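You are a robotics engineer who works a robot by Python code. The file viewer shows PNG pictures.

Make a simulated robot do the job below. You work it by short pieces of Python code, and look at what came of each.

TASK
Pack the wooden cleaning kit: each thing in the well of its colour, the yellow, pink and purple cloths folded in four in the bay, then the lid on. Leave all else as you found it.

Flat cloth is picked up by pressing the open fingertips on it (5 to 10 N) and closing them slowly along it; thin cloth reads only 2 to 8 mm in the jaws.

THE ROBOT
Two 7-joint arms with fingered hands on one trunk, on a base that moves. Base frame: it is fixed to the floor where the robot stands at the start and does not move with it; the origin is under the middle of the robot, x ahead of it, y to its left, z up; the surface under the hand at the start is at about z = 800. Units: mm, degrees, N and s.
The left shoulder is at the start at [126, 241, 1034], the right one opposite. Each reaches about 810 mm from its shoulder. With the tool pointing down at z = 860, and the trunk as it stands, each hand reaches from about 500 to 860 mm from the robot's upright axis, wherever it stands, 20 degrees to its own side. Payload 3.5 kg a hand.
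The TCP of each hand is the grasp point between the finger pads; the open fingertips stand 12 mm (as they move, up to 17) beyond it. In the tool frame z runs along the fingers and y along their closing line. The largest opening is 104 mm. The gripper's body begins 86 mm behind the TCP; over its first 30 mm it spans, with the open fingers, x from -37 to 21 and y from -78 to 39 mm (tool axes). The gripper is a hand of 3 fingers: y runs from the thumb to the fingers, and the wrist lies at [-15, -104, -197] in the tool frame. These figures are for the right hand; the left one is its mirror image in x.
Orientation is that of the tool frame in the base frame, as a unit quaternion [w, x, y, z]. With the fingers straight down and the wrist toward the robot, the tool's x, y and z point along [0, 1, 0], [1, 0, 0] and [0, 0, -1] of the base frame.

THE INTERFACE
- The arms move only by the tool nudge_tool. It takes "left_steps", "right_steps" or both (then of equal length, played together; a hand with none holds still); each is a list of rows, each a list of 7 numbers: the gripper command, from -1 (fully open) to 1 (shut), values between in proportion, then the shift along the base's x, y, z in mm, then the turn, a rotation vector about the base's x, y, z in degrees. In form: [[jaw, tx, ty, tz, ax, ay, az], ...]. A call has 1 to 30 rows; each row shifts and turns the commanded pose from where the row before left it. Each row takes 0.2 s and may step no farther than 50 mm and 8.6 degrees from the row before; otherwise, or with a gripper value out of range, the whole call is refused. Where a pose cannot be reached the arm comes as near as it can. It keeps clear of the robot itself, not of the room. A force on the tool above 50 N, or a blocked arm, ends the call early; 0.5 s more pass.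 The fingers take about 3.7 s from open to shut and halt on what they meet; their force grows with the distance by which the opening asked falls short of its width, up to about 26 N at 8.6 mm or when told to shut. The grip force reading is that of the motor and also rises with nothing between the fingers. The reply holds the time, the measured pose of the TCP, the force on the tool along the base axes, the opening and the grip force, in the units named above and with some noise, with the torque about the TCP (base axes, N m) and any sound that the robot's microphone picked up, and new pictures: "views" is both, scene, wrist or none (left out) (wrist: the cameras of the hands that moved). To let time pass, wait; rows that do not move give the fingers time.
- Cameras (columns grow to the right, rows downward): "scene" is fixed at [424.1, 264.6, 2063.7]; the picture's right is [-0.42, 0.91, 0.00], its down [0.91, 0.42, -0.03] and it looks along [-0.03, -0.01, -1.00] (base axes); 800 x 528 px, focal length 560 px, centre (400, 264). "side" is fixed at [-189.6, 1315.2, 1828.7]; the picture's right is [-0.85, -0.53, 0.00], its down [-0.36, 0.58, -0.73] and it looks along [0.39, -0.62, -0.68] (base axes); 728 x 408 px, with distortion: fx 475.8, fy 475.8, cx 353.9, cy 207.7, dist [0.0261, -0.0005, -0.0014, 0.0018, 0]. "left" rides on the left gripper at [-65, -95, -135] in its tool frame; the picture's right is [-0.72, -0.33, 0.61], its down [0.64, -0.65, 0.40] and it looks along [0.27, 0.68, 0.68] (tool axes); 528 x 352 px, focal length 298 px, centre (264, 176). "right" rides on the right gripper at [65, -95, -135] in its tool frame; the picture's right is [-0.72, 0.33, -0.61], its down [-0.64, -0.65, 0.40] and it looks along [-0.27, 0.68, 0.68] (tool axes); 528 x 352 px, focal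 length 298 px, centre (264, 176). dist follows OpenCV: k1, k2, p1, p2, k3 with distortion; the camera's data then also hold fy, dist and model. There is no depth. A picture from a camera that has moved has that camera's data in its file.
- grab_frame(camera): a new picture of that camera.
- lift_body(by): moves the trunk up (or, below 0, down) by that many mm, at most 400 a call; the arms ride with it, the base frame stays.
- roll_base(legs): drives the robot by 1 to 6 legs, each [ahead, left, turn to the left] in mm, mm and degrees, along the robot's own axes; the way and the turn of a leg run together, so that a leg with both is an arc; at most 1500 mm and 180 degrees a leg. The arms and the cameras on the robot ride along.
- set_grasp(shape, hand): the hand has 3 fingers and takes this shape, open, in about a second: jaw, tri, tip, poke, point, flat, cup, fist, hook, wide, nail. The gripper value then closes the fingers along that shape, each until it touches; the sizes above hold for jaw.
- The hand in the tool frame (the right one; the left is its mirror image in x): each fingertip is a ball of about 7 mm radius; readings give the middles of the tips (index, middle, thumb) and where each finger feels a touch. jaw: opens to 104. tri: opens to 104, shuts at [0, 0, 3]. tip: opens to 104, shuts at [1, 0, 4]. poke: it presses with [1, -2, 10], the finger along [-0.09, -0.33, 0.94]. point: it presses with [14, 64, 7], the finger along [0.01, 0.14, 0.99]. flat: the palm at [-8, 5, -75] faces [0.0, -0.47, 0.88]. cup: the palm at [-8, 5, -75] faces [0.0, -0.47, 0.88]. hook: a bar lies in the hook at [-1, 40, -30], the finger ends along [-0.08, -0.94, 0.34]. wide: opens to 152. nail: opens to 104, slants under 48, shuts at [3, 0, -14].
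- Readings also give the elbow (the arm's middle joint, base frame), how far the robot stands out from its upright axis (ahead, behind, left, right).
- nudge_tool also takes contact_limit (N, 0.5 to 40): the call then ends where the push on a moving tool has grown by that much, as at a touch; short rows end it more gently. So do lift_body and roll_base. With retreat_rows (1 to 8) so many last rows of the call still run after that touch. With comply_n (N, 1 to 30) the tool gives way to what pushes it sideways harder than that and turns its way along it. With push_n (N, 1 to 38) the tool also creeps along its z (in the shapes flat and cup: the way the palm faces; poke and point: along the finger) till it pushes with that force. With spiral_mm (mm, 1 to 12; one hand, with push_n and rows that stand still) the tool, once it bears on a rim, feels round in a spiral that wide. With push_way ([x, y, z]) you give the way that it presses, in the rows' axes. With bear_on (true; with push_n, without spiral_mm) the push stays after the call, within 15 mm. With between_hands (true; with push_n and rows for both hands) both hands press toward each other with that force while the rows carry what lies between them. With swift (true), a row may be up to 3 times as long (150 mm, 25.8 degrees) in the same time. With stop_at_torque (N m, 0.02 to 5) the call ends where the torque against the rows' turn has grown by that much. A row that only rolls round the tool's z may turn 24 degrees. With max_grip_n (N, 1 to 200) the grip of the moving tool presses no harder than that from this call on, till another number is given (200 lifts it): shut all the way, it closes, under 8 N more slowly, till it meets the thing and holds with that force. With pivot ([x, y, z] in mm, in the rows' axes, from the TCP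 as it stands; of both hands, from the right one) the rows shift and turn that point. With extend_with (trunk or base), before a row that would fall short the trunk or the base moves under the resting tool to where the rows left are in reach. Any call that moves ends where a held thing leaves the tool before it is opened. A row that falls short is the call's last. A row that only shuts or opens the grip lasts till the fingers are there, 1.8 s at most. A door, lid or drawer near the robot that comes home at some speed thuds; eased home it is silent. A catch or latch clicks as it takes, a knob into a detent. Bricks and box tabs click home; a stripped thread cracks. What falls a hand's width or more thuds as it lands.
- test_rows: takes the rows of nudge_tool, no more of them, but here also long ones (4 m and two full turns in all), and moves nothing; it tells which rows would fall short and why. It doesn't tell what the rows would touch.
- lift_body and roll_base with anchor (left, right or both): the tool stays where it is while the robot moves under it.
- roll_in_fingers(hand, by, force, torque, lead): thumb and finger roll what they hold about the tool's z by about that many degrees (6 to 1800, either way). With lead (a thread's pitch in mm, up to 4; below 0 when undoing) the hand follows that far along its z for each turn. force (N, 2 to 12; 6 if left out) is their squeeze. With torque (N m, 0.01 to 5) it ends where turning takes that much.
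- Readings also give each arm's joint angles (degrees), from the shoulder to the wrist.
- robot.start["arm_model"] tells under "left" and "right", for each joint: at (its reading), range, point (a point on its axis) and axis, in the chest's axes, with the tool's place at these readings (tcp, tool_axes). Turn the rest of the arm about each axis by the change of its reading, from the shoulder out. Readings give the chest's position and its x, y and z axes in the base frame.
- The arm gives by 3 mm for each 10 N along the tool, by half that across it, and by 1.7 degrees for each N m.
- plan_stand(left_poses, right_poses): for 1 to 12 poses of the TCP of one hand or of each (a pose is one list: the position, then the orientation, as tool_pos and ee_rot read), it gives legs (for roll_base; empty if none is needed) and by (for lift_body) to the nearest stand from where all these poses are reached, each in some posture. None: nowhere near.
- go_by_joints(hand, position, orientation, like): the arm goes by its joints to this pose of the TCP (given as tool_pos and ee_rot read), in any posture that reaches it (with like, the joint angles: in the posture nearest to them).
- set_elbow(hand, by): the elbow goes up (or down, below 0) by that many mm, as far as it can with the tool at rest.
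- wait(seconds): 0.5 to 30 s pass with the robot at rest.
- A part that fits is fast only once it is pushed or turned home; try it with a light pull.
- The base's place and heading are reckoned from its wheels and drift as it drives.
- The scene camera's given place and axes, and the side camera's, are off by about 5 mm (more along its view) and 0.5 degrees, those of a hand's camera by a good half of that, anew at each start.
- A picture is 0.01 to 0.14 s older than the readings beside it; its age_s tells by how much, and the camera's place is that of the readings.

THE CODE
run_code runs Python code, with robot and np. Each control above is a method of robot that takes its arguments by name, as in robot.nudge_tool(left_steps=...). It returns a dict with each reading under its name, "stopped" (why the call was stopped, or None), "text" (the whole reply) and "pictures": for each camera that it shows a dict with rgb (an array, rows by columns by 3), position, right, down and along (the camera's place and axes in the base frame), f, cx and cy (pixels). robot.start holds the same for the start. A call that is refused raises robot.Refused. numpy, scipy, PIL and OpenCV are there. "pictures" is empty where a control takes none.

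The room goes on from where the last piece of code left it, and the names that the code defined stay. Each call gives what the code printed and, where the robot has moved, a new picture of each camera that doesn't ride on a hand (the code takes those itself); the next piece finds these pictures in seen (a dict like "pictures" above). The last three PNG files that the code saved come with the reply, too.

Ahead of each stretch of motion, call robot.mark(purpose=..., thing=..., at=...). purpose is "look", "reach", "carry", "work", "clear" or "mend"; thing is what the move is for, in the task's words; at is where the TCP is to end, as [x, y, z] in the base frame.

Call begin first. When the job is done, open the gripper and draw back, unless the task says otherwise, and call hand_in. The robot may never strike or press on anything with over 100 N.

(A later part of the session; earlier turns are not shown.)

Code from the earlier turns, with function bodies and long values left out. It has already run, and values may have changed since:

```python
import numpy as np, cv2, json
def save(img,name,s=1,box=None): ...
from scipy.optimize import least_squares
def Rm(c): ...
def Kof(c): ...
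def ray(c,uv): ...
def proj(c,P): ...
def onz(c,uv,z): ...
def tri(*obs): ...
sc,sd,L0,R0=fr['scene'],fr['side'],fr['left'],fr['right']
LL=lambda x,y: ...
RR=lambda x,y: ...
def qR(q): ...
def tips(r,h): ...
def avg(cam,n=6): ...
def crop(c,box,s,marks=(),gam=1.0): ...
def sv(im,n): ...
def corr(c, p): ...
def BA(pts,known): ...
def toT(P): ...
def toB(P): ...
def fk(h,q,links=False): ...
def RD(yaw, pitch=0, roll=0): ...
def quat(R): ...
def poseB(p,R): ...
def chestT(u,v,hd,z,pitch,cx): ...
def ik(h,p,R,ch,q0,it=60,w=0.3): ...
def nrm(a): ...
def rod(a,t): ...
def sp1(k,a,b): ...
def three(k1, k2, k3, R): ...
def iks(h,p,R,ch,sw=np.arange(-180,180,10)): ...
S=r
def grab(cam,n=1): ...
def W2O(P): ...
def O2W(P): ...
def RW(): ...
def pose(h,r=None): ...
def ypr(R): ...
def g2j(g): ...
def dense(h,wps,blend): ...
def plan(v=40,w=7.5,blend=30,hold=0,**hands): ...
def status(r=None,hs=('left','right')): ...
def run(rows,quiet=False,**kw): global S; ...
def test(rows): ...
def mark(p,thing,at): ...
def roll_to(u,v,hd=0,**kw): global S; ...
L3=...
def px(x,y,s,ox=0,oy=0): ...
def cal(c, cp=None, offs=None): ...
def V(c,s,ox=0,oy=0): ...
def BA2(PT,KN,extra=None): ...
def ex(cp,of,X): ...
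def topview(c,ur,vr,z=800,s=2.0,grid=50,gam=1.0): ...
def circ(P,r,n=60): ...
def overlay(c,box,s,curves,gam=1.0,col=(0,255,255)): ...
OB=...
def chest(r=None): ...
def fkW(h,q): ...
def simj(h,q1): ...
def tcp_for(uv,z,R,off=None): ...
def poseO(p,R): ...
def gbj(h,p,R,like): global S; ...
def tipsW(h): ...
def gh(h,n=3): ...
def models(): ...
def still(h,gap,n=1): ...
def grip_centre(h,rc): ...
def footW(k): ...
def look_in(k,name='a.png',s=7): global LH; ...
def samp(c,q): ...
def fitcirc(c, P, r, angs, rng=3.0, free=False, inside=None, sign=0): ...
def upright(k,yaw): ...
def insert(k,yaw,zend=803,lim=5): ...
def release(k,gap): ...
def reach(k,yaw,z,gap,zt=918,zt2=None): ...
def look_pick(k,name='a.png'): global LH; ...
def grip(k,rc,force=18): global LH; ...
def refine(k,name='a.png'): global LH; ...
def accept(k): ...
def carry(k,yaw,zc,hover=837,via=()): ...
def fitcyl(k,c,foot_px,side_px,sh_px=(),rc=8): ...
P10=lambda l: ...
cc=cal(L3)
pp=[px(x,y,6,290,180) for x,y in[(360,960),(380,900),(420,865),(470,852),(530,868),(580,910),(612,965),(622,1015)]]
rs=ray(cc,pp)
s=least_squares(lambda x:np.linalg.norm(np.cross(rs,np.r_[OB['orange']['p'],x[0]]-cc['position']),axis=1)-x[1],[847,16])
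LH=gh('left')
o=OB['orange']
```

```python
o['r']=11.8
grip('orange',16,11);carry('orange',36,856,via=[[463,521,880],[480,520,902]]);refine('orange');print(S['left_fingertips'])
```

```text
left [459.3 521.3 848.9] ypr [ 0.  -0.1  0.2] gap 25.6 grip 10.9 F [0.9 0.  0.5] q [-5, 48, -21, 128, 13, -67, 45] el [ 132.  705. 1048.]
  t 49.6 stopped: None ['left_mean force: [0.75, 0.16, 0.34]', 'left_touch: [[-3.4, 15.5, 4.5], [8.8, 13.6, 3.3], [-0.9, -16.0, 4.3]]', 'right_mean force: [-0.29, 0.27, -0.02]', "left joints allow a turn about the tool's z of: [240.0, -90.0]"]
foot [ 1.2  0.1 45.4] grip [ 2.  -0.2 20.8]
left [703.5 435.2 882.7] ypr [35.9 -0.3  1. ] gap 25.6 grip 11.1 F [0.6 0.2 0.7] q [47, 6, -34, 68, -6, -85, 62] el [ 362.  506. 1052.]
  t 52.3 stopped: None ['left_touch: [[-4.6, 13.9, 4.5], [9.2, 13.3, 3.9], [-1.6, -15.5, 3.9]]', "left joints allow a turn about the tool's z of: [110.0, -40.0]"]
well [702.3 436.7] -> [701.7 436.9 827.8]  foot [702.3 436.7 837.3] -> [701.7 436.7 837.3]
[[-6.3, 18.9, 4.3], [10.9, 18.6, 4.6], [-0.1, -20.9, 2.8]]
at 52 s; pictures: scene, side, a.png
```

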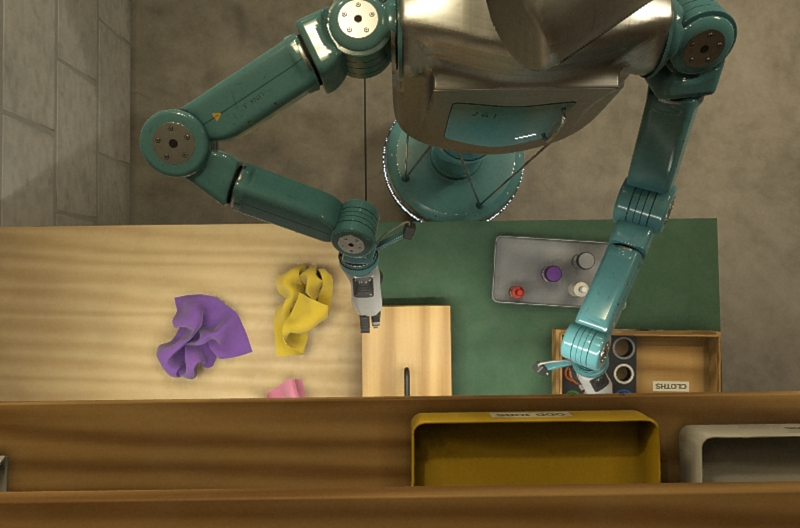

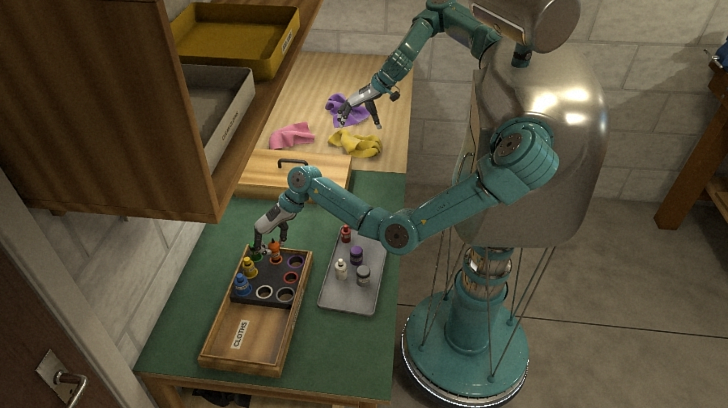

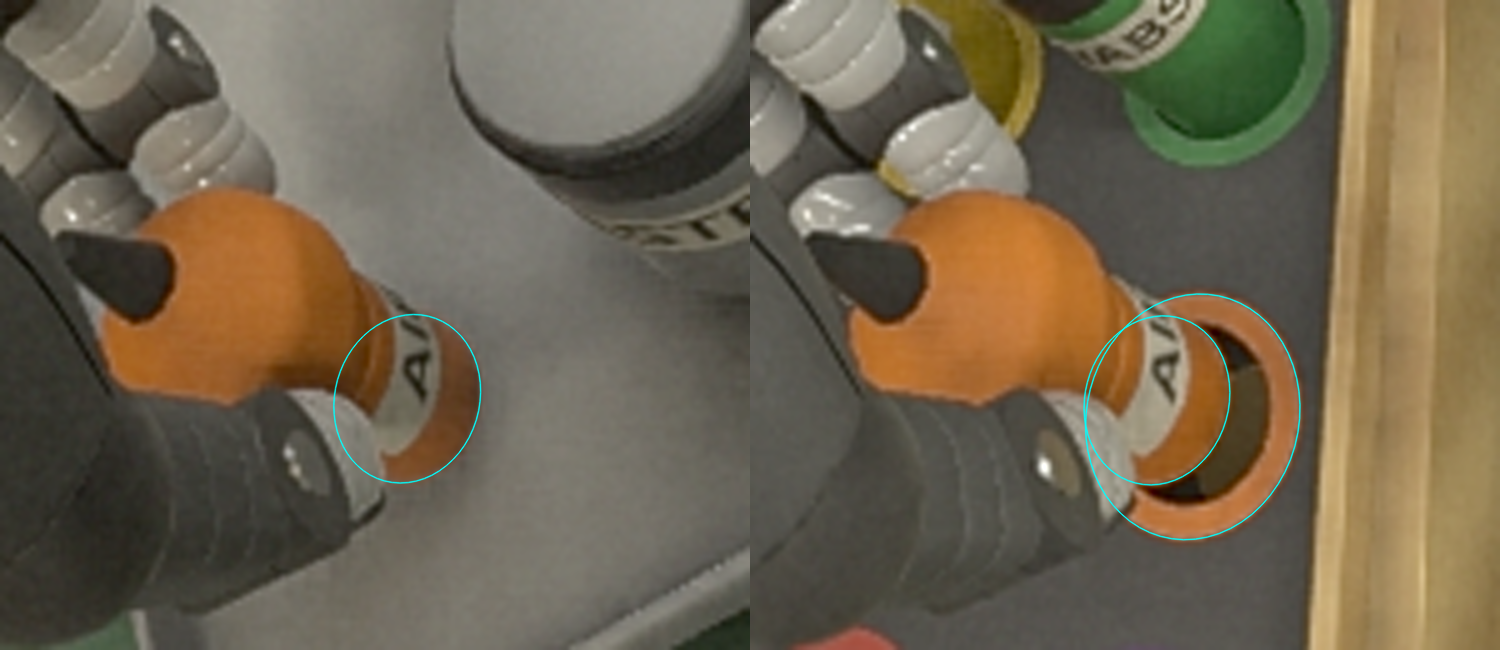

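```python
accept('orange');insert('orange',36,zend=803.5)
if footW('orange')[2]<810:
    release('orange',42)
    OB['white']['r']=16.4
    reach('white',25,845.5,46,zt=900,zt2=890);look_pick('white')
```

```text
left [703.4 435.2 850.6] ypr [35.9  0.4  0.7] gap 25.6 grip 11.4 F [-0.   0.4  4. ] q [46, 6, -34, 63, -8, -79, 65] el [ 357.  502. 1045.]
  t 54.5 stopped: None ['left_touch: [[-4.0, 13.9, 3.8], [9.1, 12.8, 2.5], [-0.3, -16.0, 4.1]]', "left joints allow a turn about the tool's z of: [100.0, -40.0]"]
foot [702.1 436.8 805.2] well [701.7 436.9]
left [518.9 450.9 843.7] ypr [25.2 -0.1 -0.1] gap 45.0 grip 0.0 F [0.4 0.7 0.6] q [15, 26, -37, 116, -6, -91, 65] el [214. 604. 989.]
  t 58.6 stopped: None ["left joints allow a turn about the tool's z of: [250.0, -60.0]"]
white seen [518.8 453.4 803.5] 15.899999999999999 model [518.6 453.3] hand [518.  453.2 843.7]
at 59 s; pictures: scene, side, a.png
```

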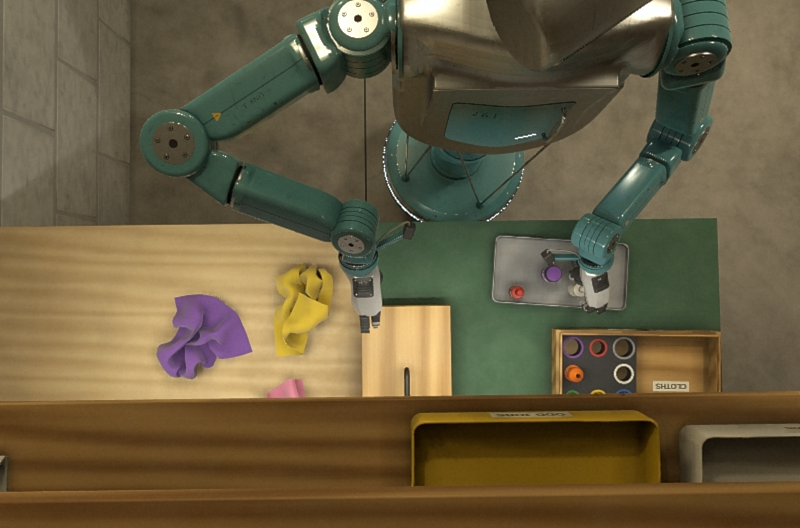

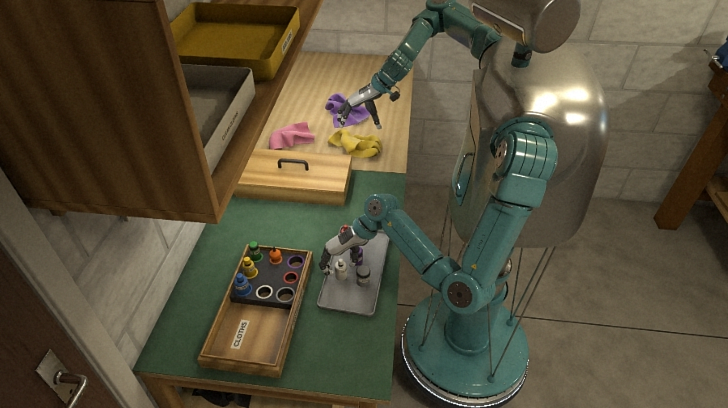

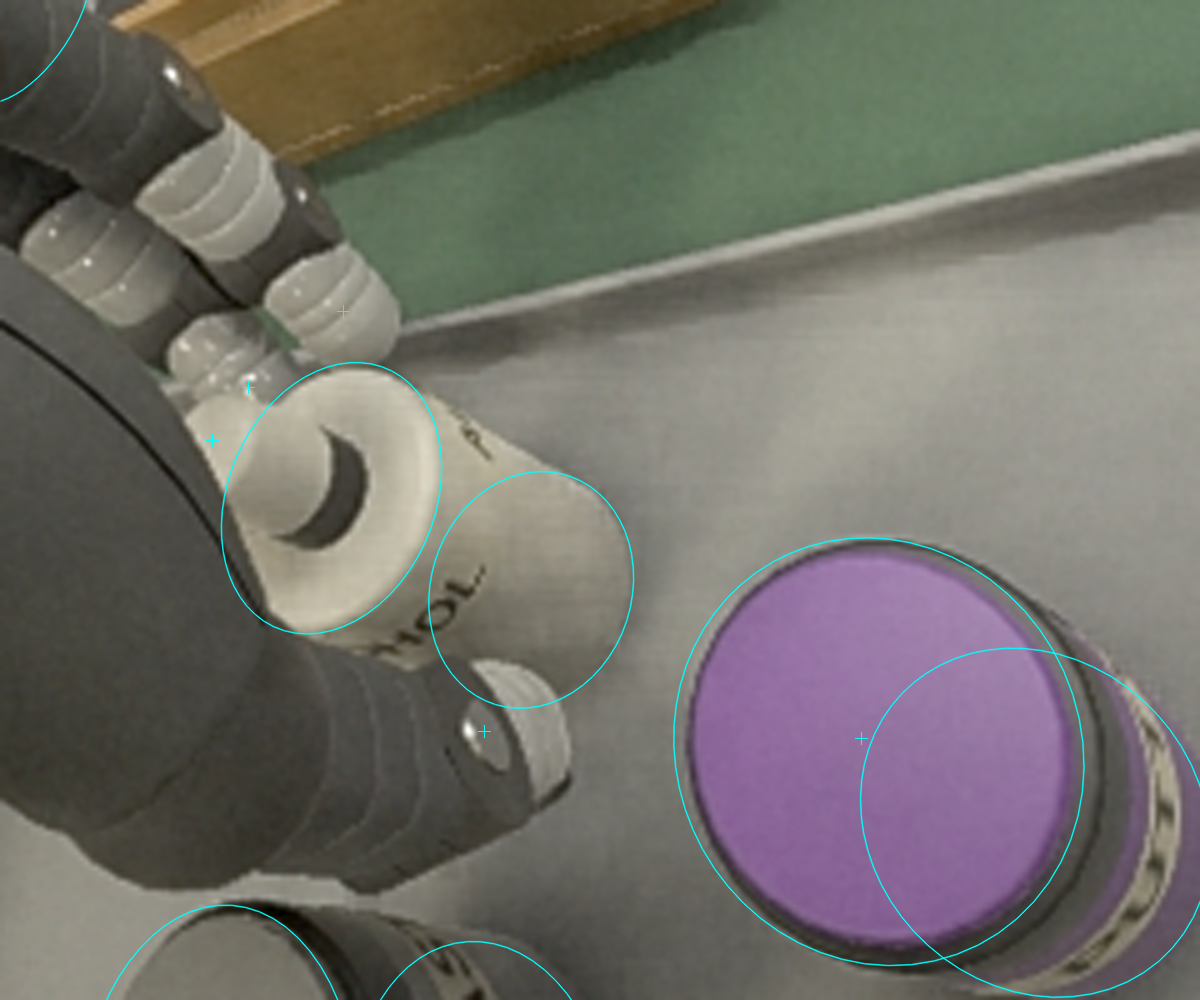

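```python
OB['white']['r']=16.3
grip('white',16.3,12);carry('white',45,856);refine('white');print(S['left_fingertips'])
```

```text
left [518.8 451.2 843.6] ypr [25.2 -0.1 -0.1] gap 25.9 grip 11.6 F [0.4 0.6 0.5] q [15, 26, -37, 116, -6, -91, 65] el [213. 605. 989.]
  t 60.1 stopped: None ['left_mean force: [0.17, 0.78, 0.63]', 'left_touch: [[-4.8, 12.8, 3.8], [8.8, 14.2, 4.8], [0.9, -16.3, 2.8]]', 'right_mean force: [-0.07, 0.26, 0.33]', "left joints allow a turn about the tool's z of: [250.0, -60.0]"]
foot [ 2.8  0.  40.1] grip [ 1.9 -0.4 20.9]
left [706.8 547.6 877.6] ypr [44.9 -0.6 -1.6] gap 25.2 grip 11.7 F [ 0.1  0.  -0.6] q [45, 16, -26, 68, -2, -82, 62] el [ 350.  559. 1051.]
  t 62.6 stopped: None ['left_touch: [[-4.8, 13.6, 4.5], [8.8, 14.6, 4.1], [1.5, -16.0, 2.2]]', "left joints allow a turn about the tool's z of: [100.0, -40.0]"]
well [705. 549.] -> [704.8 549.3 827.8]  foot [705.4 548.5 837.4] -> [704.7 548.2 837.4]
[[-5.8, 17.5, 3.7], [11.1, 18.1, 4.9], [-0.3, -21.2, 3.8]]
at 63 s; pictures: scene, side, a.png
```

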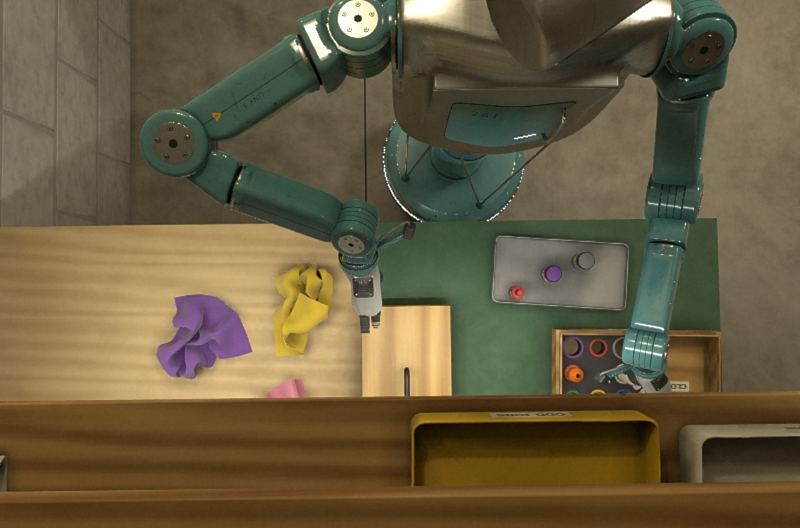

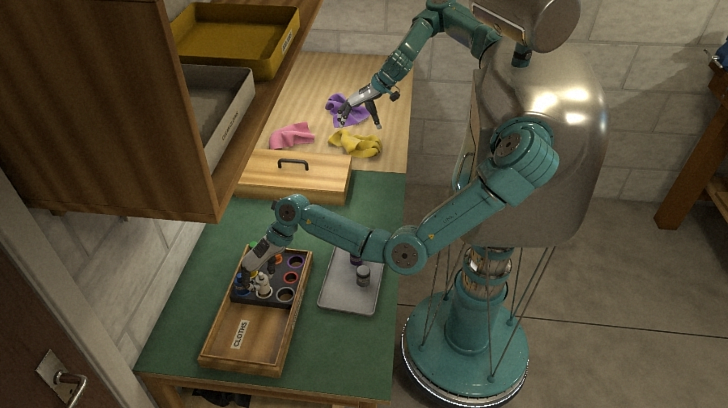

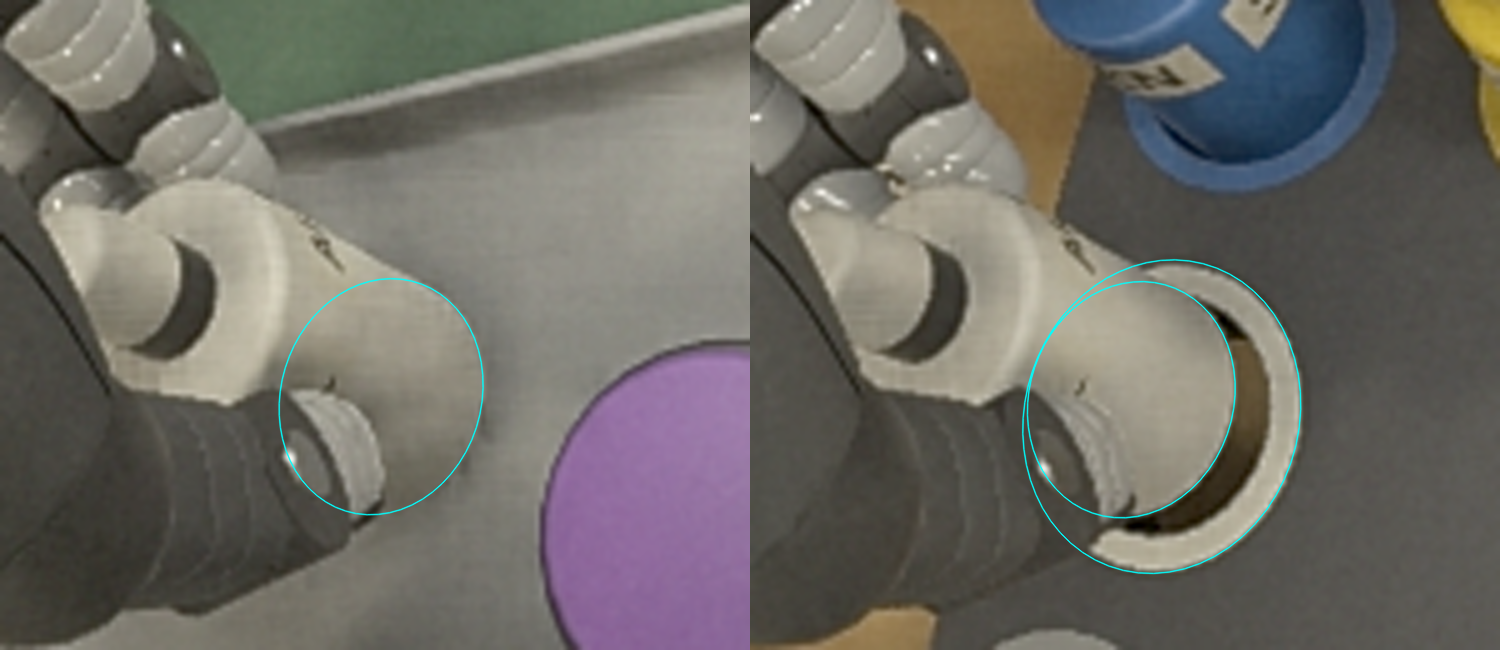

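```python
accept('white');insert('white',45,zend=803.5)
if footW('white')[2]<810:
    release('white',42)
    OB['red']['r']=13.9
    reach('red',15,839,44,zt=900,zt2=885);look_pick('red')
```

```text
left [708.1 547.9 845.2] ypr [45.  -0.3  0.3] gap 25.2 grip 12.6 F [-0.3  0.3  3.2] q [45, 14, -28, 61, -5, -76, 64] el [ 354.  548. 1051.]
  t 64.7 stopped: None ['left_touch: [[-4.6, 13.9, 3.7], [9.7, 13.4, 4.2], [1.1, -15.7, 3.0]]', "left joints allow a turn about the tool's z of: [90.0, -30.0]"]
foot [705.2 549.6 805.1] well [704.8 549.3]
left [522.7 315.5 838.9] ypr [15.2  0.   0.3] gap 43.2 grip 0.1 F [ 0.1  0.2 -0.1] q [24, 11, -51, 105, -13, -93, 64] el [255. 521. 979.]
  t 68.8 stopped: None ["left joints allow a turn about the tool's z of: [240.0, -40.0]"]
red seen [523.6 317.8 803.5] 13.900000000000002 model [522.7 317.9] hand [522.2 318.  838.9]
at 69 s; pictures: scene, side, a.png
```

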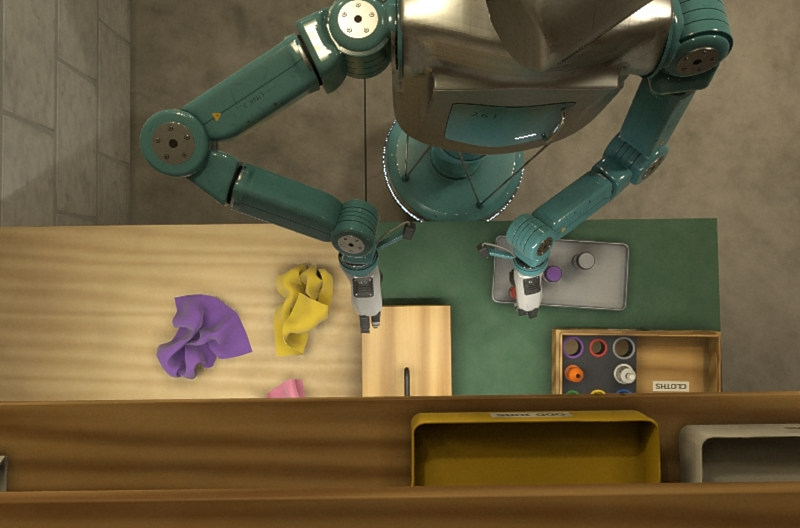

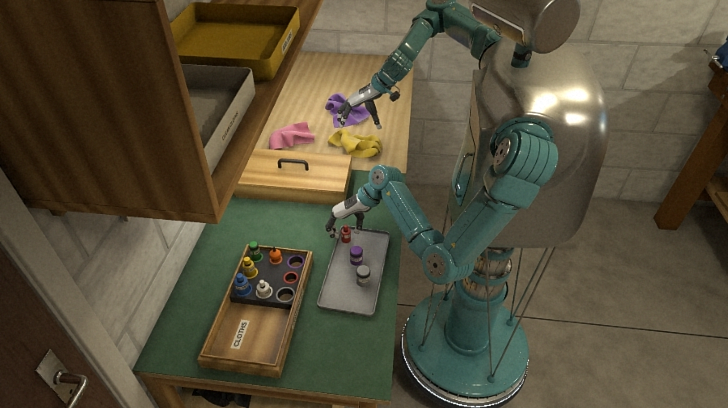

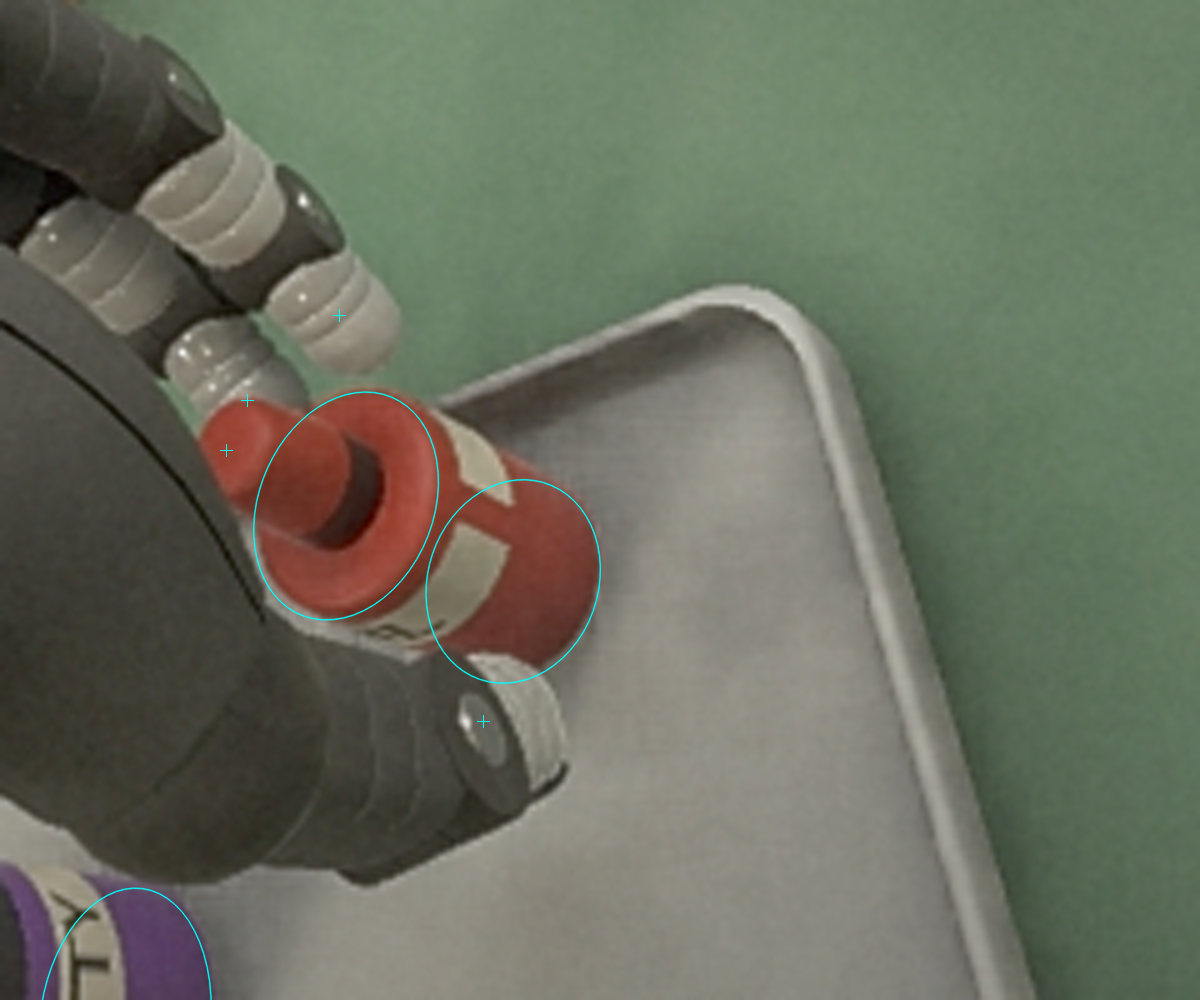

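```python
grip('red',13.9,12);carry('red',50,857);refine('red');print(S['left_fingertips'])
```

```text
left [522.9 315.8 838.5] ypr [15.2  0.   0.3] gap 22.3 grip 8.7 F [0.3 0.2 0.3] q [24, 11, -51, 105, -13, -93, 64] el [254. 522. 979.]
  t 70.5 stopped: None ['left_mean force: [0.08, 0.43, 0.08]', 'left_touch: [[-3.7, 11.6, 3.2], [8.7, 10.8, 4.3], [1.5, -14.0, 2.7]]', 'right_mean force: [-0.44, 0.25, 0.27]', "left joints allow a turn about the tool's z of: [240.0, -40.0]"]
foot [ 1.8 -0.8 35. ] grip [ 1.  -0.4 19. ]
left [648.9 494.2 871.9] ypr [50.   0.9 -1.4] gap 20.5 grip 8.9 F [ 1.2  0.1 -0.4] q [36, 13, -30, 84, -10, -94, 72] el [ 316.  544. 1018.]
  t 73.1 stopped: None ['left_touch: [[-3.6, 11.6, 4.4], [7.5, 12.2, 3.4], [1.1, -14.4, 2.5]]', "left joints allow a turn about the tool's z of: [150.0, -70.0]"]
well [647.8 494.1] -> [647.  494.  827.8]  foot [648.  494.6 836.9] -> [647.7 494.  836.9]
[[-6.0, 17.3, 3.9], [10.5, 16.0, 4.3], [0.4, -19.4, 2.8]]
at 73 s; pictures: scene, side, a.png
```

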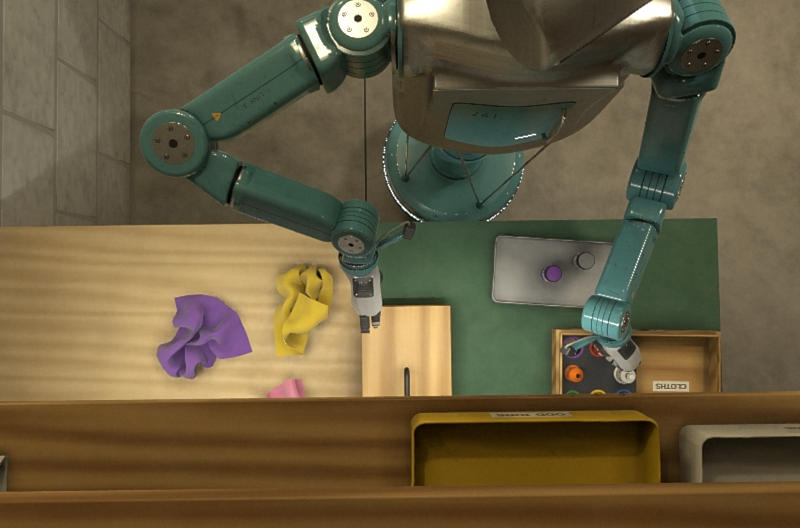

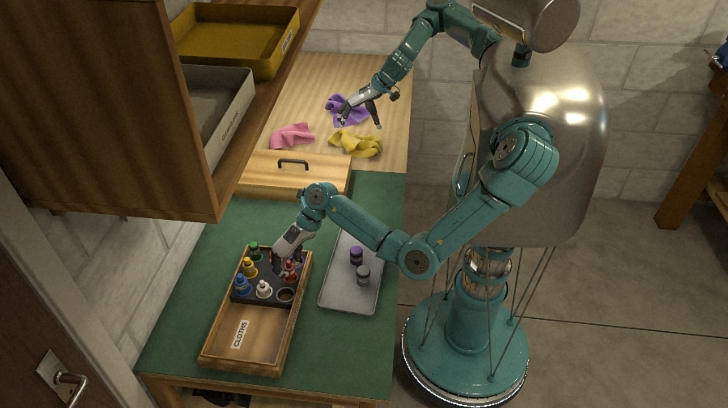

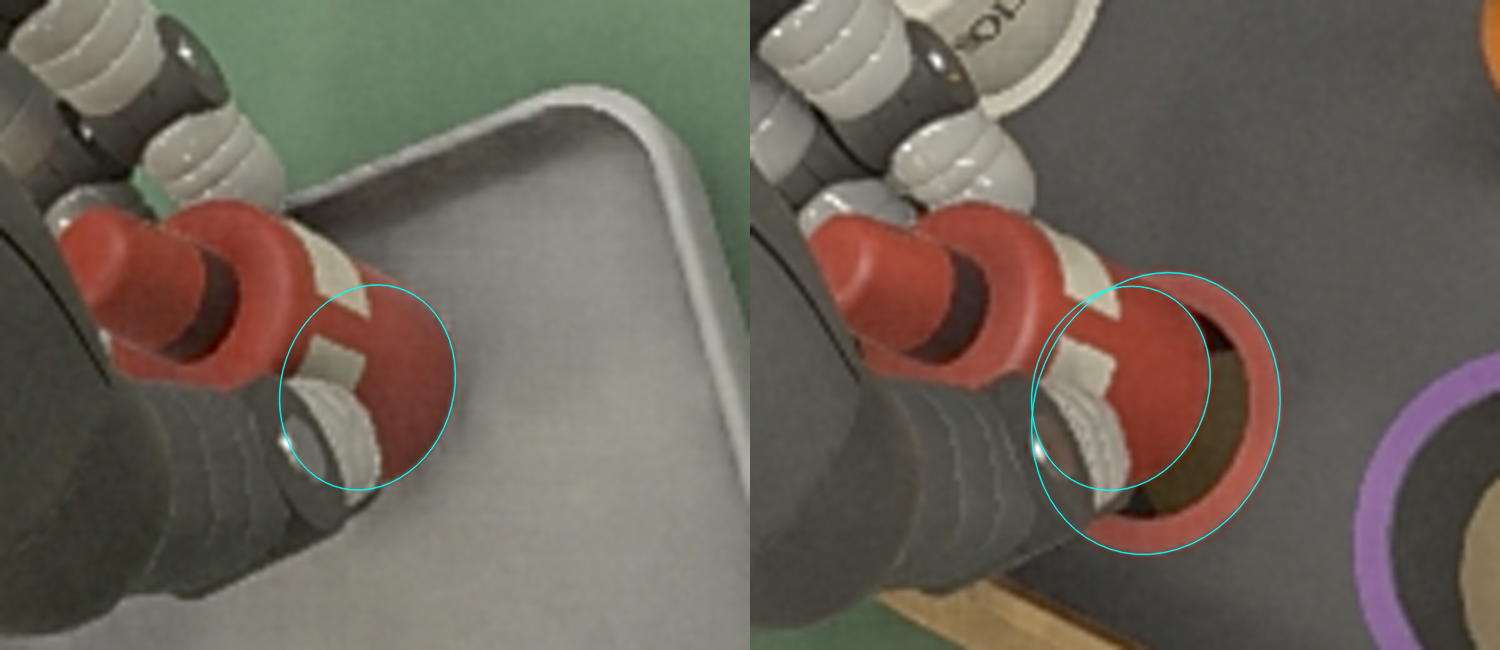

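```python
accept('red');insert('red',50,zend=804)
if footW('red')[2]<810:
    release('red',35)
    OB['purple']['r']=17.4;OB['purple']['p']=np.array([483.8,394.0])
    reach('purple',20,848,50,zt=895,zt2=880);look_pick('purple')
```

```text
left [647.8 493.3 842.6] ypr [49.9  1.7 -1.4] gap 20.2 grip 11.6 F [ 0.5 -0.1  0.8] q [34, 13, -30, 81, -12, -89, 74] el [ 309.  540. 1012.]
  t 75.7 stopped: stopped in row 9 (left hand): the force on the tool changed by as much as was asked; the commanded pose now lies on the row's line, as far along as the tool got ['left_touch: [[-4.4, 13.0, 3.7], [9.5, 12.4, 3.4], [0.0, -15.1, 3.6]]', "left joints allow a turn about the tool's z of: [140.0, -60.0]", "stopped in row 9 (left hand): the force on the tool changed by as much as was asked; the commanded pose now lies on the row's line, as far along as the tool got"]
foot [647.  493.5 807.5] well [647. 494.]
left [484.2 391.5 847.1] ypr [20.   0.1  0.3] gap 48.6 grip 0.1 F [0.8 0.6 0.1] q [14, 21, -44, 119, -13, -95, 64] el [205. 575. 977.]
  t 79.7 stopped: None ["left joints allow a turn about the tool's z of: [270.0, -40.0]"]
purple seen [484.4 395.3 803.5] 18.2 model [483.8 394. ] hand [483.5 393.9 847.1]
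at 80 s; pictures: scene, side, a.png
```

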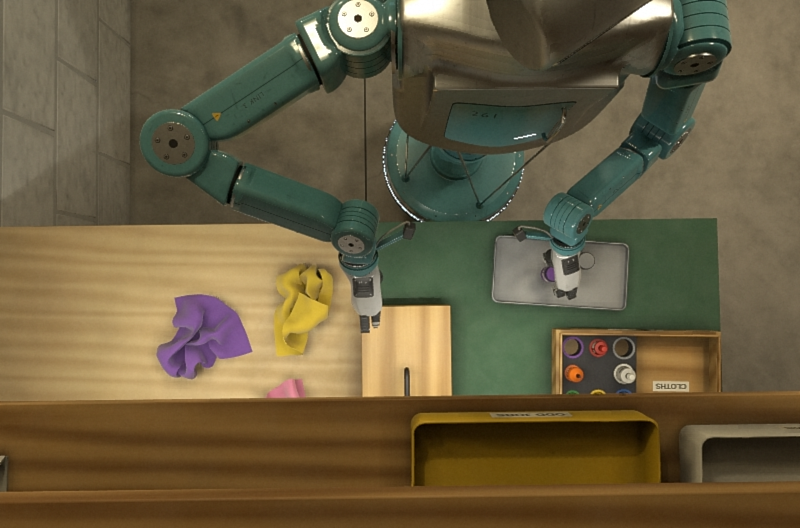

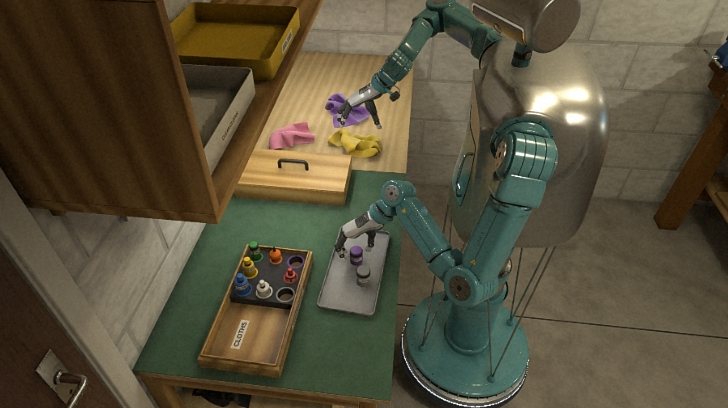

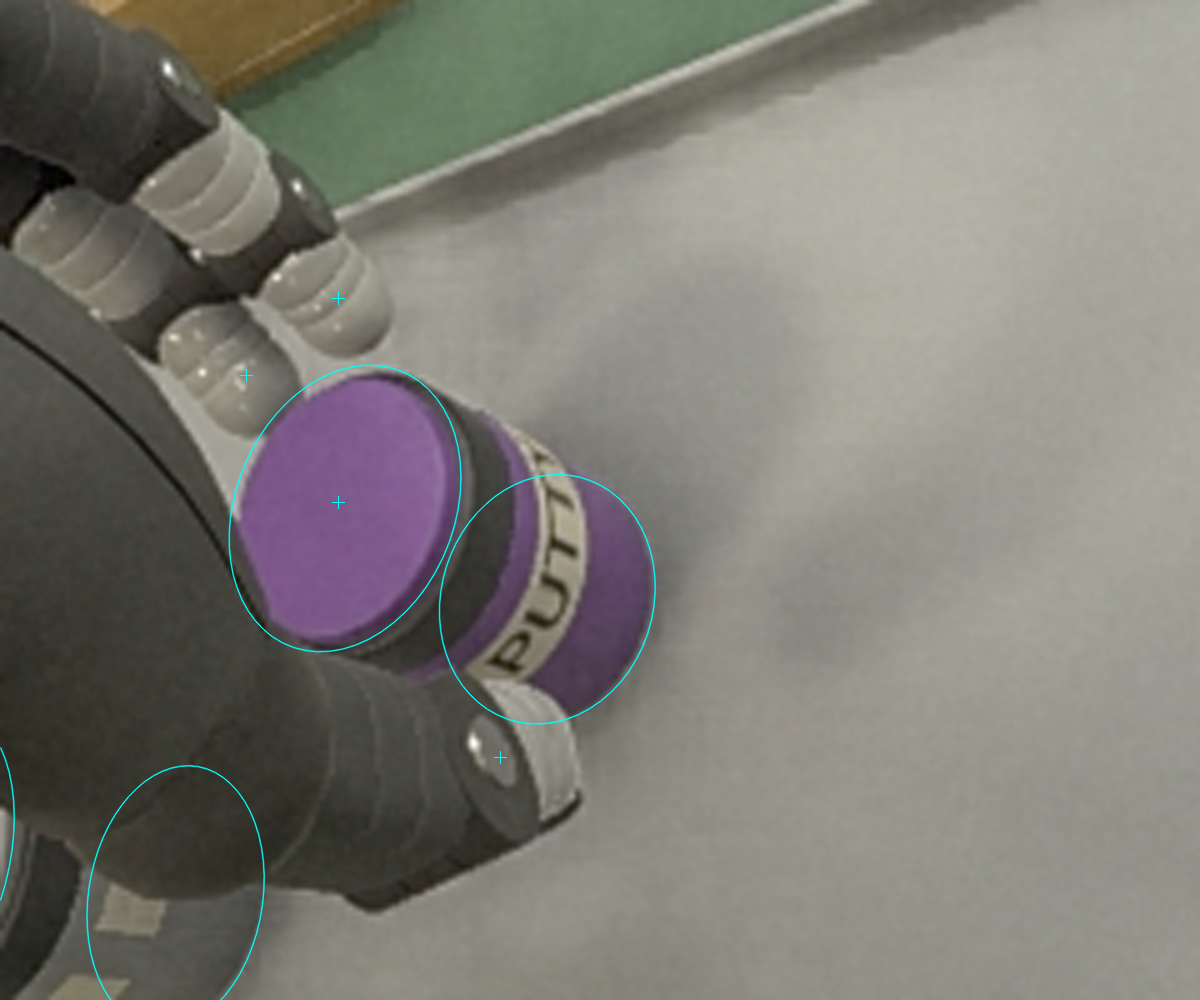

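```python
OB['purple']['r']=17.7
grip('purple',17.4,12);carry('purple',44,858);refine('purple');print(S['left_fingertips'])
```

```text
left [484.3 391.3 847.2] ypr [20.   0.1  0.3] gap 28.4 grip 11.1 F [0.7 0.7 0.1] q [14, 21, -44, 119, -13, -95, 64] el [205. 575. 977.]
  t 81.4 stopped: None ['left_mean force: [0.17, 0.81, 0.1]', 'left_touch: [[-3.4, 14.8, 3.5], [9.0, 15.8, 3.8], [1.2, -18.1, 2.1]]', 'right_mean force: [-0.41, 0.41, 0.21]', "left joints allow a turn about the tool's z of: [270.0, -40.0]"]
foot [ 4.1 -1.1 43.7] grip [ 5.5 -1.3 22.8]
left [650.6 435.  880.6] ypr [43.9 -0.6  2. ] gap 27.7 grip 12.0 F [ 0.4  0.1 -0.7] q [40, 7, -33, 80, -12, -97, 68] el [ 334.  508. 1025.]
  t 83.8 stopped: None ['left_touch: [[-5.5, 14.7, 4.5], [9.6, 16.0, 3.2], [0.7, -18.1, 3.1]]', "left joints allow a turn about the tool's z of: [140.0, -60.0]"]
well [646.4 438.1] -> [645.4 437.6 827.8]  foot [645.6 437.9 837.1] -> [645.8 437.  837.1]
[[-6.4, 18.3, 4.1], [10.6, 20.9, 3.5], [0.2, -23.5, 3.2]]
at 84 s; pictures: scene, side, a.png
```

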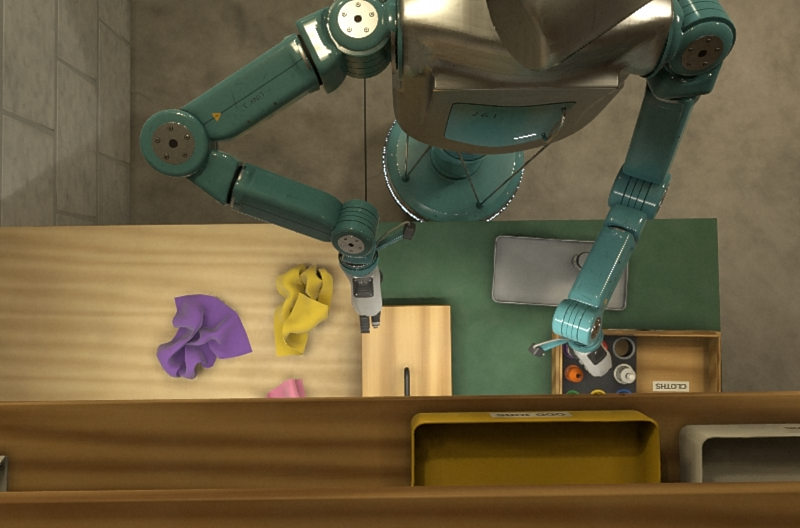

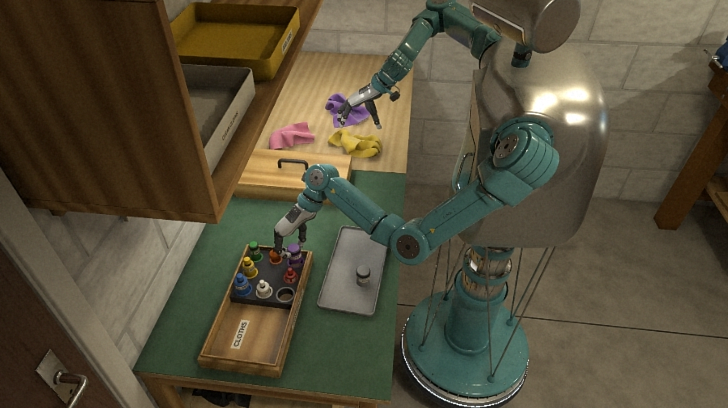

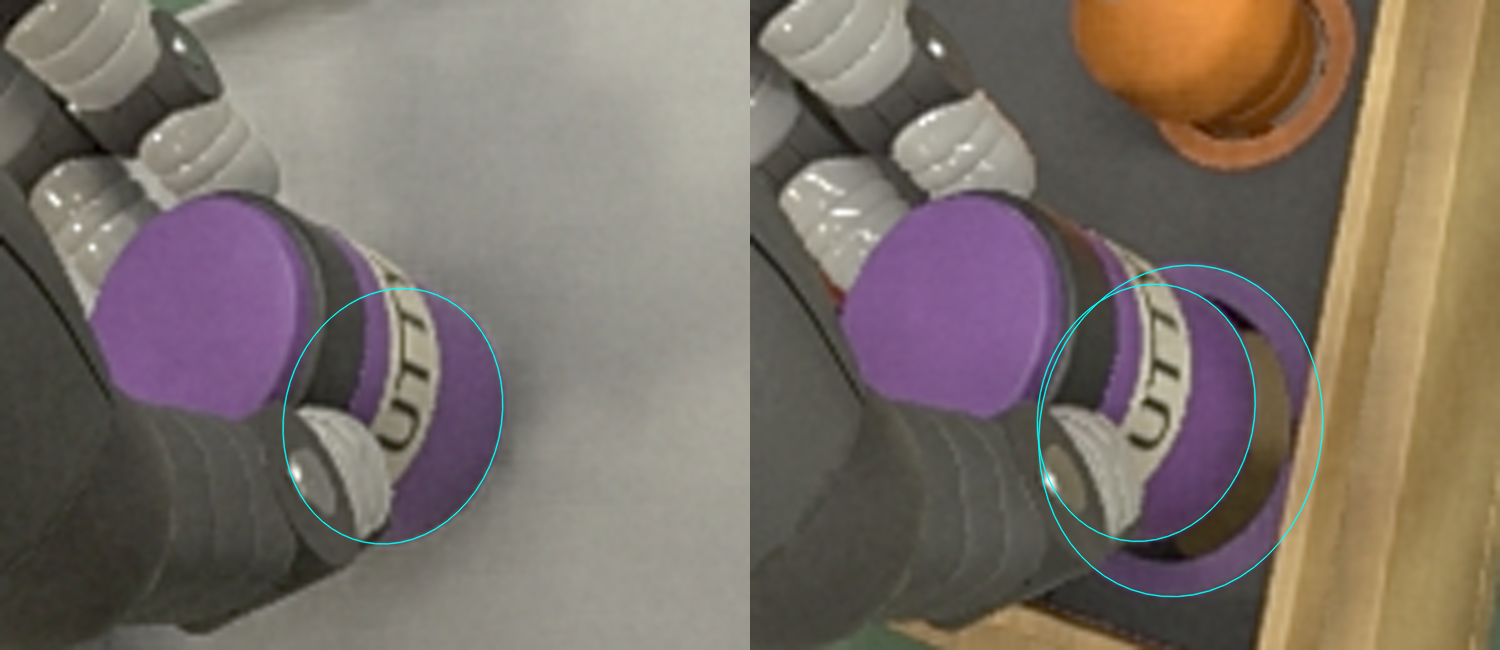

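```python
accept('purple');o=OB['purple'];o['g'][:2]=o['foot'][:2];insert('purple',44,zend=804.5)
if footW('purple')[2]<811:
    release('purple',41)
    OB['grey']['r']=18.6
    reach('grey',15,850,52,zt=885,zt2=878);look_pick('grey')
```

```text
left [649.8 436.3 849.1] ypr [43.9  0.1  0. ] gap 28.1 grip 12.3 F [0.3 0.5 1.8] q [37, 7, -33, 78, -13, -91, 71] el [ 320.  510. 1015.]
  t 85.9 stopped: None ['left_touch: [[-3.9, 15.4, 4.3], [9.7, 15.7, 3.9], [-0.2, -17.4, 3.3]]', "left joints allow a turn about the tool's z of: [140.0, -60.0]"]
foot [646.4 437.6 805.4] well [645.4 437.6]
left [455.4 461.2 850.7] ypr [15.1 -0.   0.1] gap 52.2 grip 0.0 F [0.2 0.4 0.9] q [3, 35, -35, 130, -5, -87, 60] el [ 159.  647. 1002.]
  t 89.4 stopped: None ["left joints allow a turn about the tool's z of: [270.0, -60.0]"]
grey seen [457.  465.5 803.5] 19.300000000000004 model [456.  465.1] hand [455.  463.7 850.7]
at 89 s; pictures: scene, side, a.png
```

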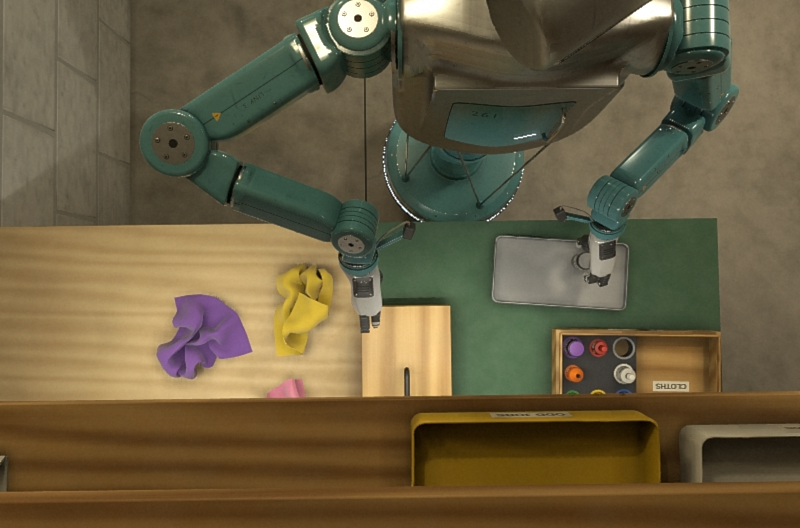

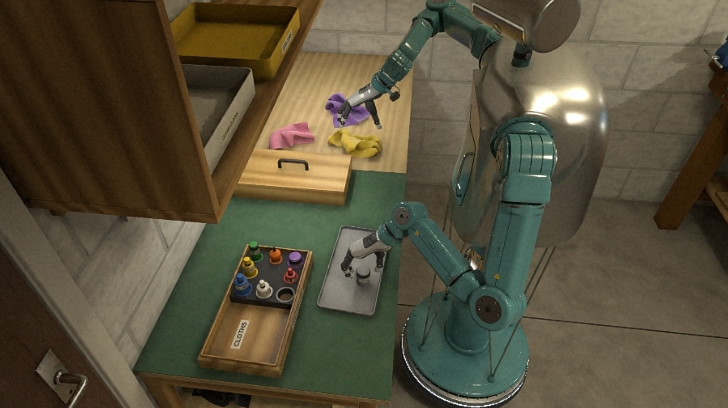

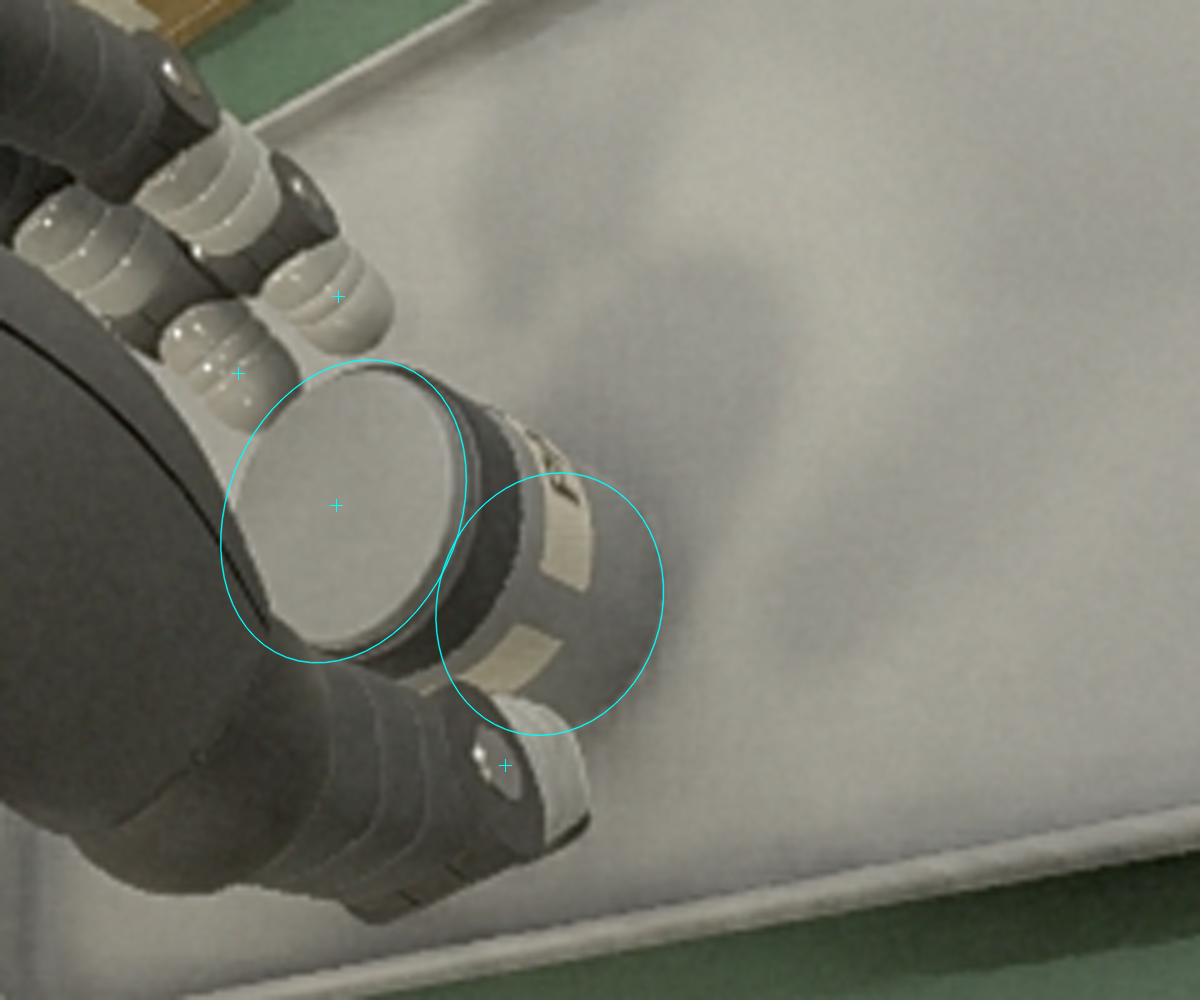

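```python
o=OB['grey'];o['r']=18.8
R=RD(15);run(plan(left=[(tcp_for([456.2,465],848.3,R),R,44)]),quiet=True,max_grip_n=12)
grip('grey',18.6,12);o['g'][:2]=o['foot'][:2];carry('grey',48,858,via=[[459,463,880],[480,470,903]]);refine('grey');print(S['left_fingertips'])
```

```text
left [457.  462.5 848.2] ypr [15.1 -0.1 -0. ] gap 31.0 grip 8.5 F [0.3 0.2 0.4] q [3, 35, -35, 129, -5, -86, 60] el [ 159.  647. 1002.]
  t 91.2 stopped: None ['left_mean force: [0.44, 0.51, 0.48]', 'left_touch: [[-5.5, 16.1, 4.2], [10.0, 16.8, 4.3], [0.3, -19.3, 3.2]]', 'right_mean force: [-0.03, 0.35, 0.29]', "left joints allow a turn about the tool's z of: [270.0, -60.0]"]
foot [ 3.2 -1.2 44.7] grip [ 3.7 -0.8 23.7]
left [652.8 548.7 881.1] ypr [48.1  0.3  0.1] gap 31.7 grip 8.4 F [ 0.6  0.4 -0.6] q [36, 19, -25, 85, -5, -92, 66] el [ 313.  575. 1026.]
  t 93.7 stopped: None ['left_touch: [[-4.4, 15.8, 4.3], [9.5, 16.2, 3.3], [0.8, -19.3, 3.5]]', "left joints allow a turn about the tool's z of: [140.0, -70.0]"]
well [649.5 550.2] -> [648.6 549.7 827.8]  foot [649.8 550.2 836.4] -> [648.4 548.7 836.4]
[[-5.2, 19.9, 4.0], [10.7, 21.8, 3.2], [-0.1, -24.4, 1.9]]
at 94 s; pictures: scene, side, a.png
```

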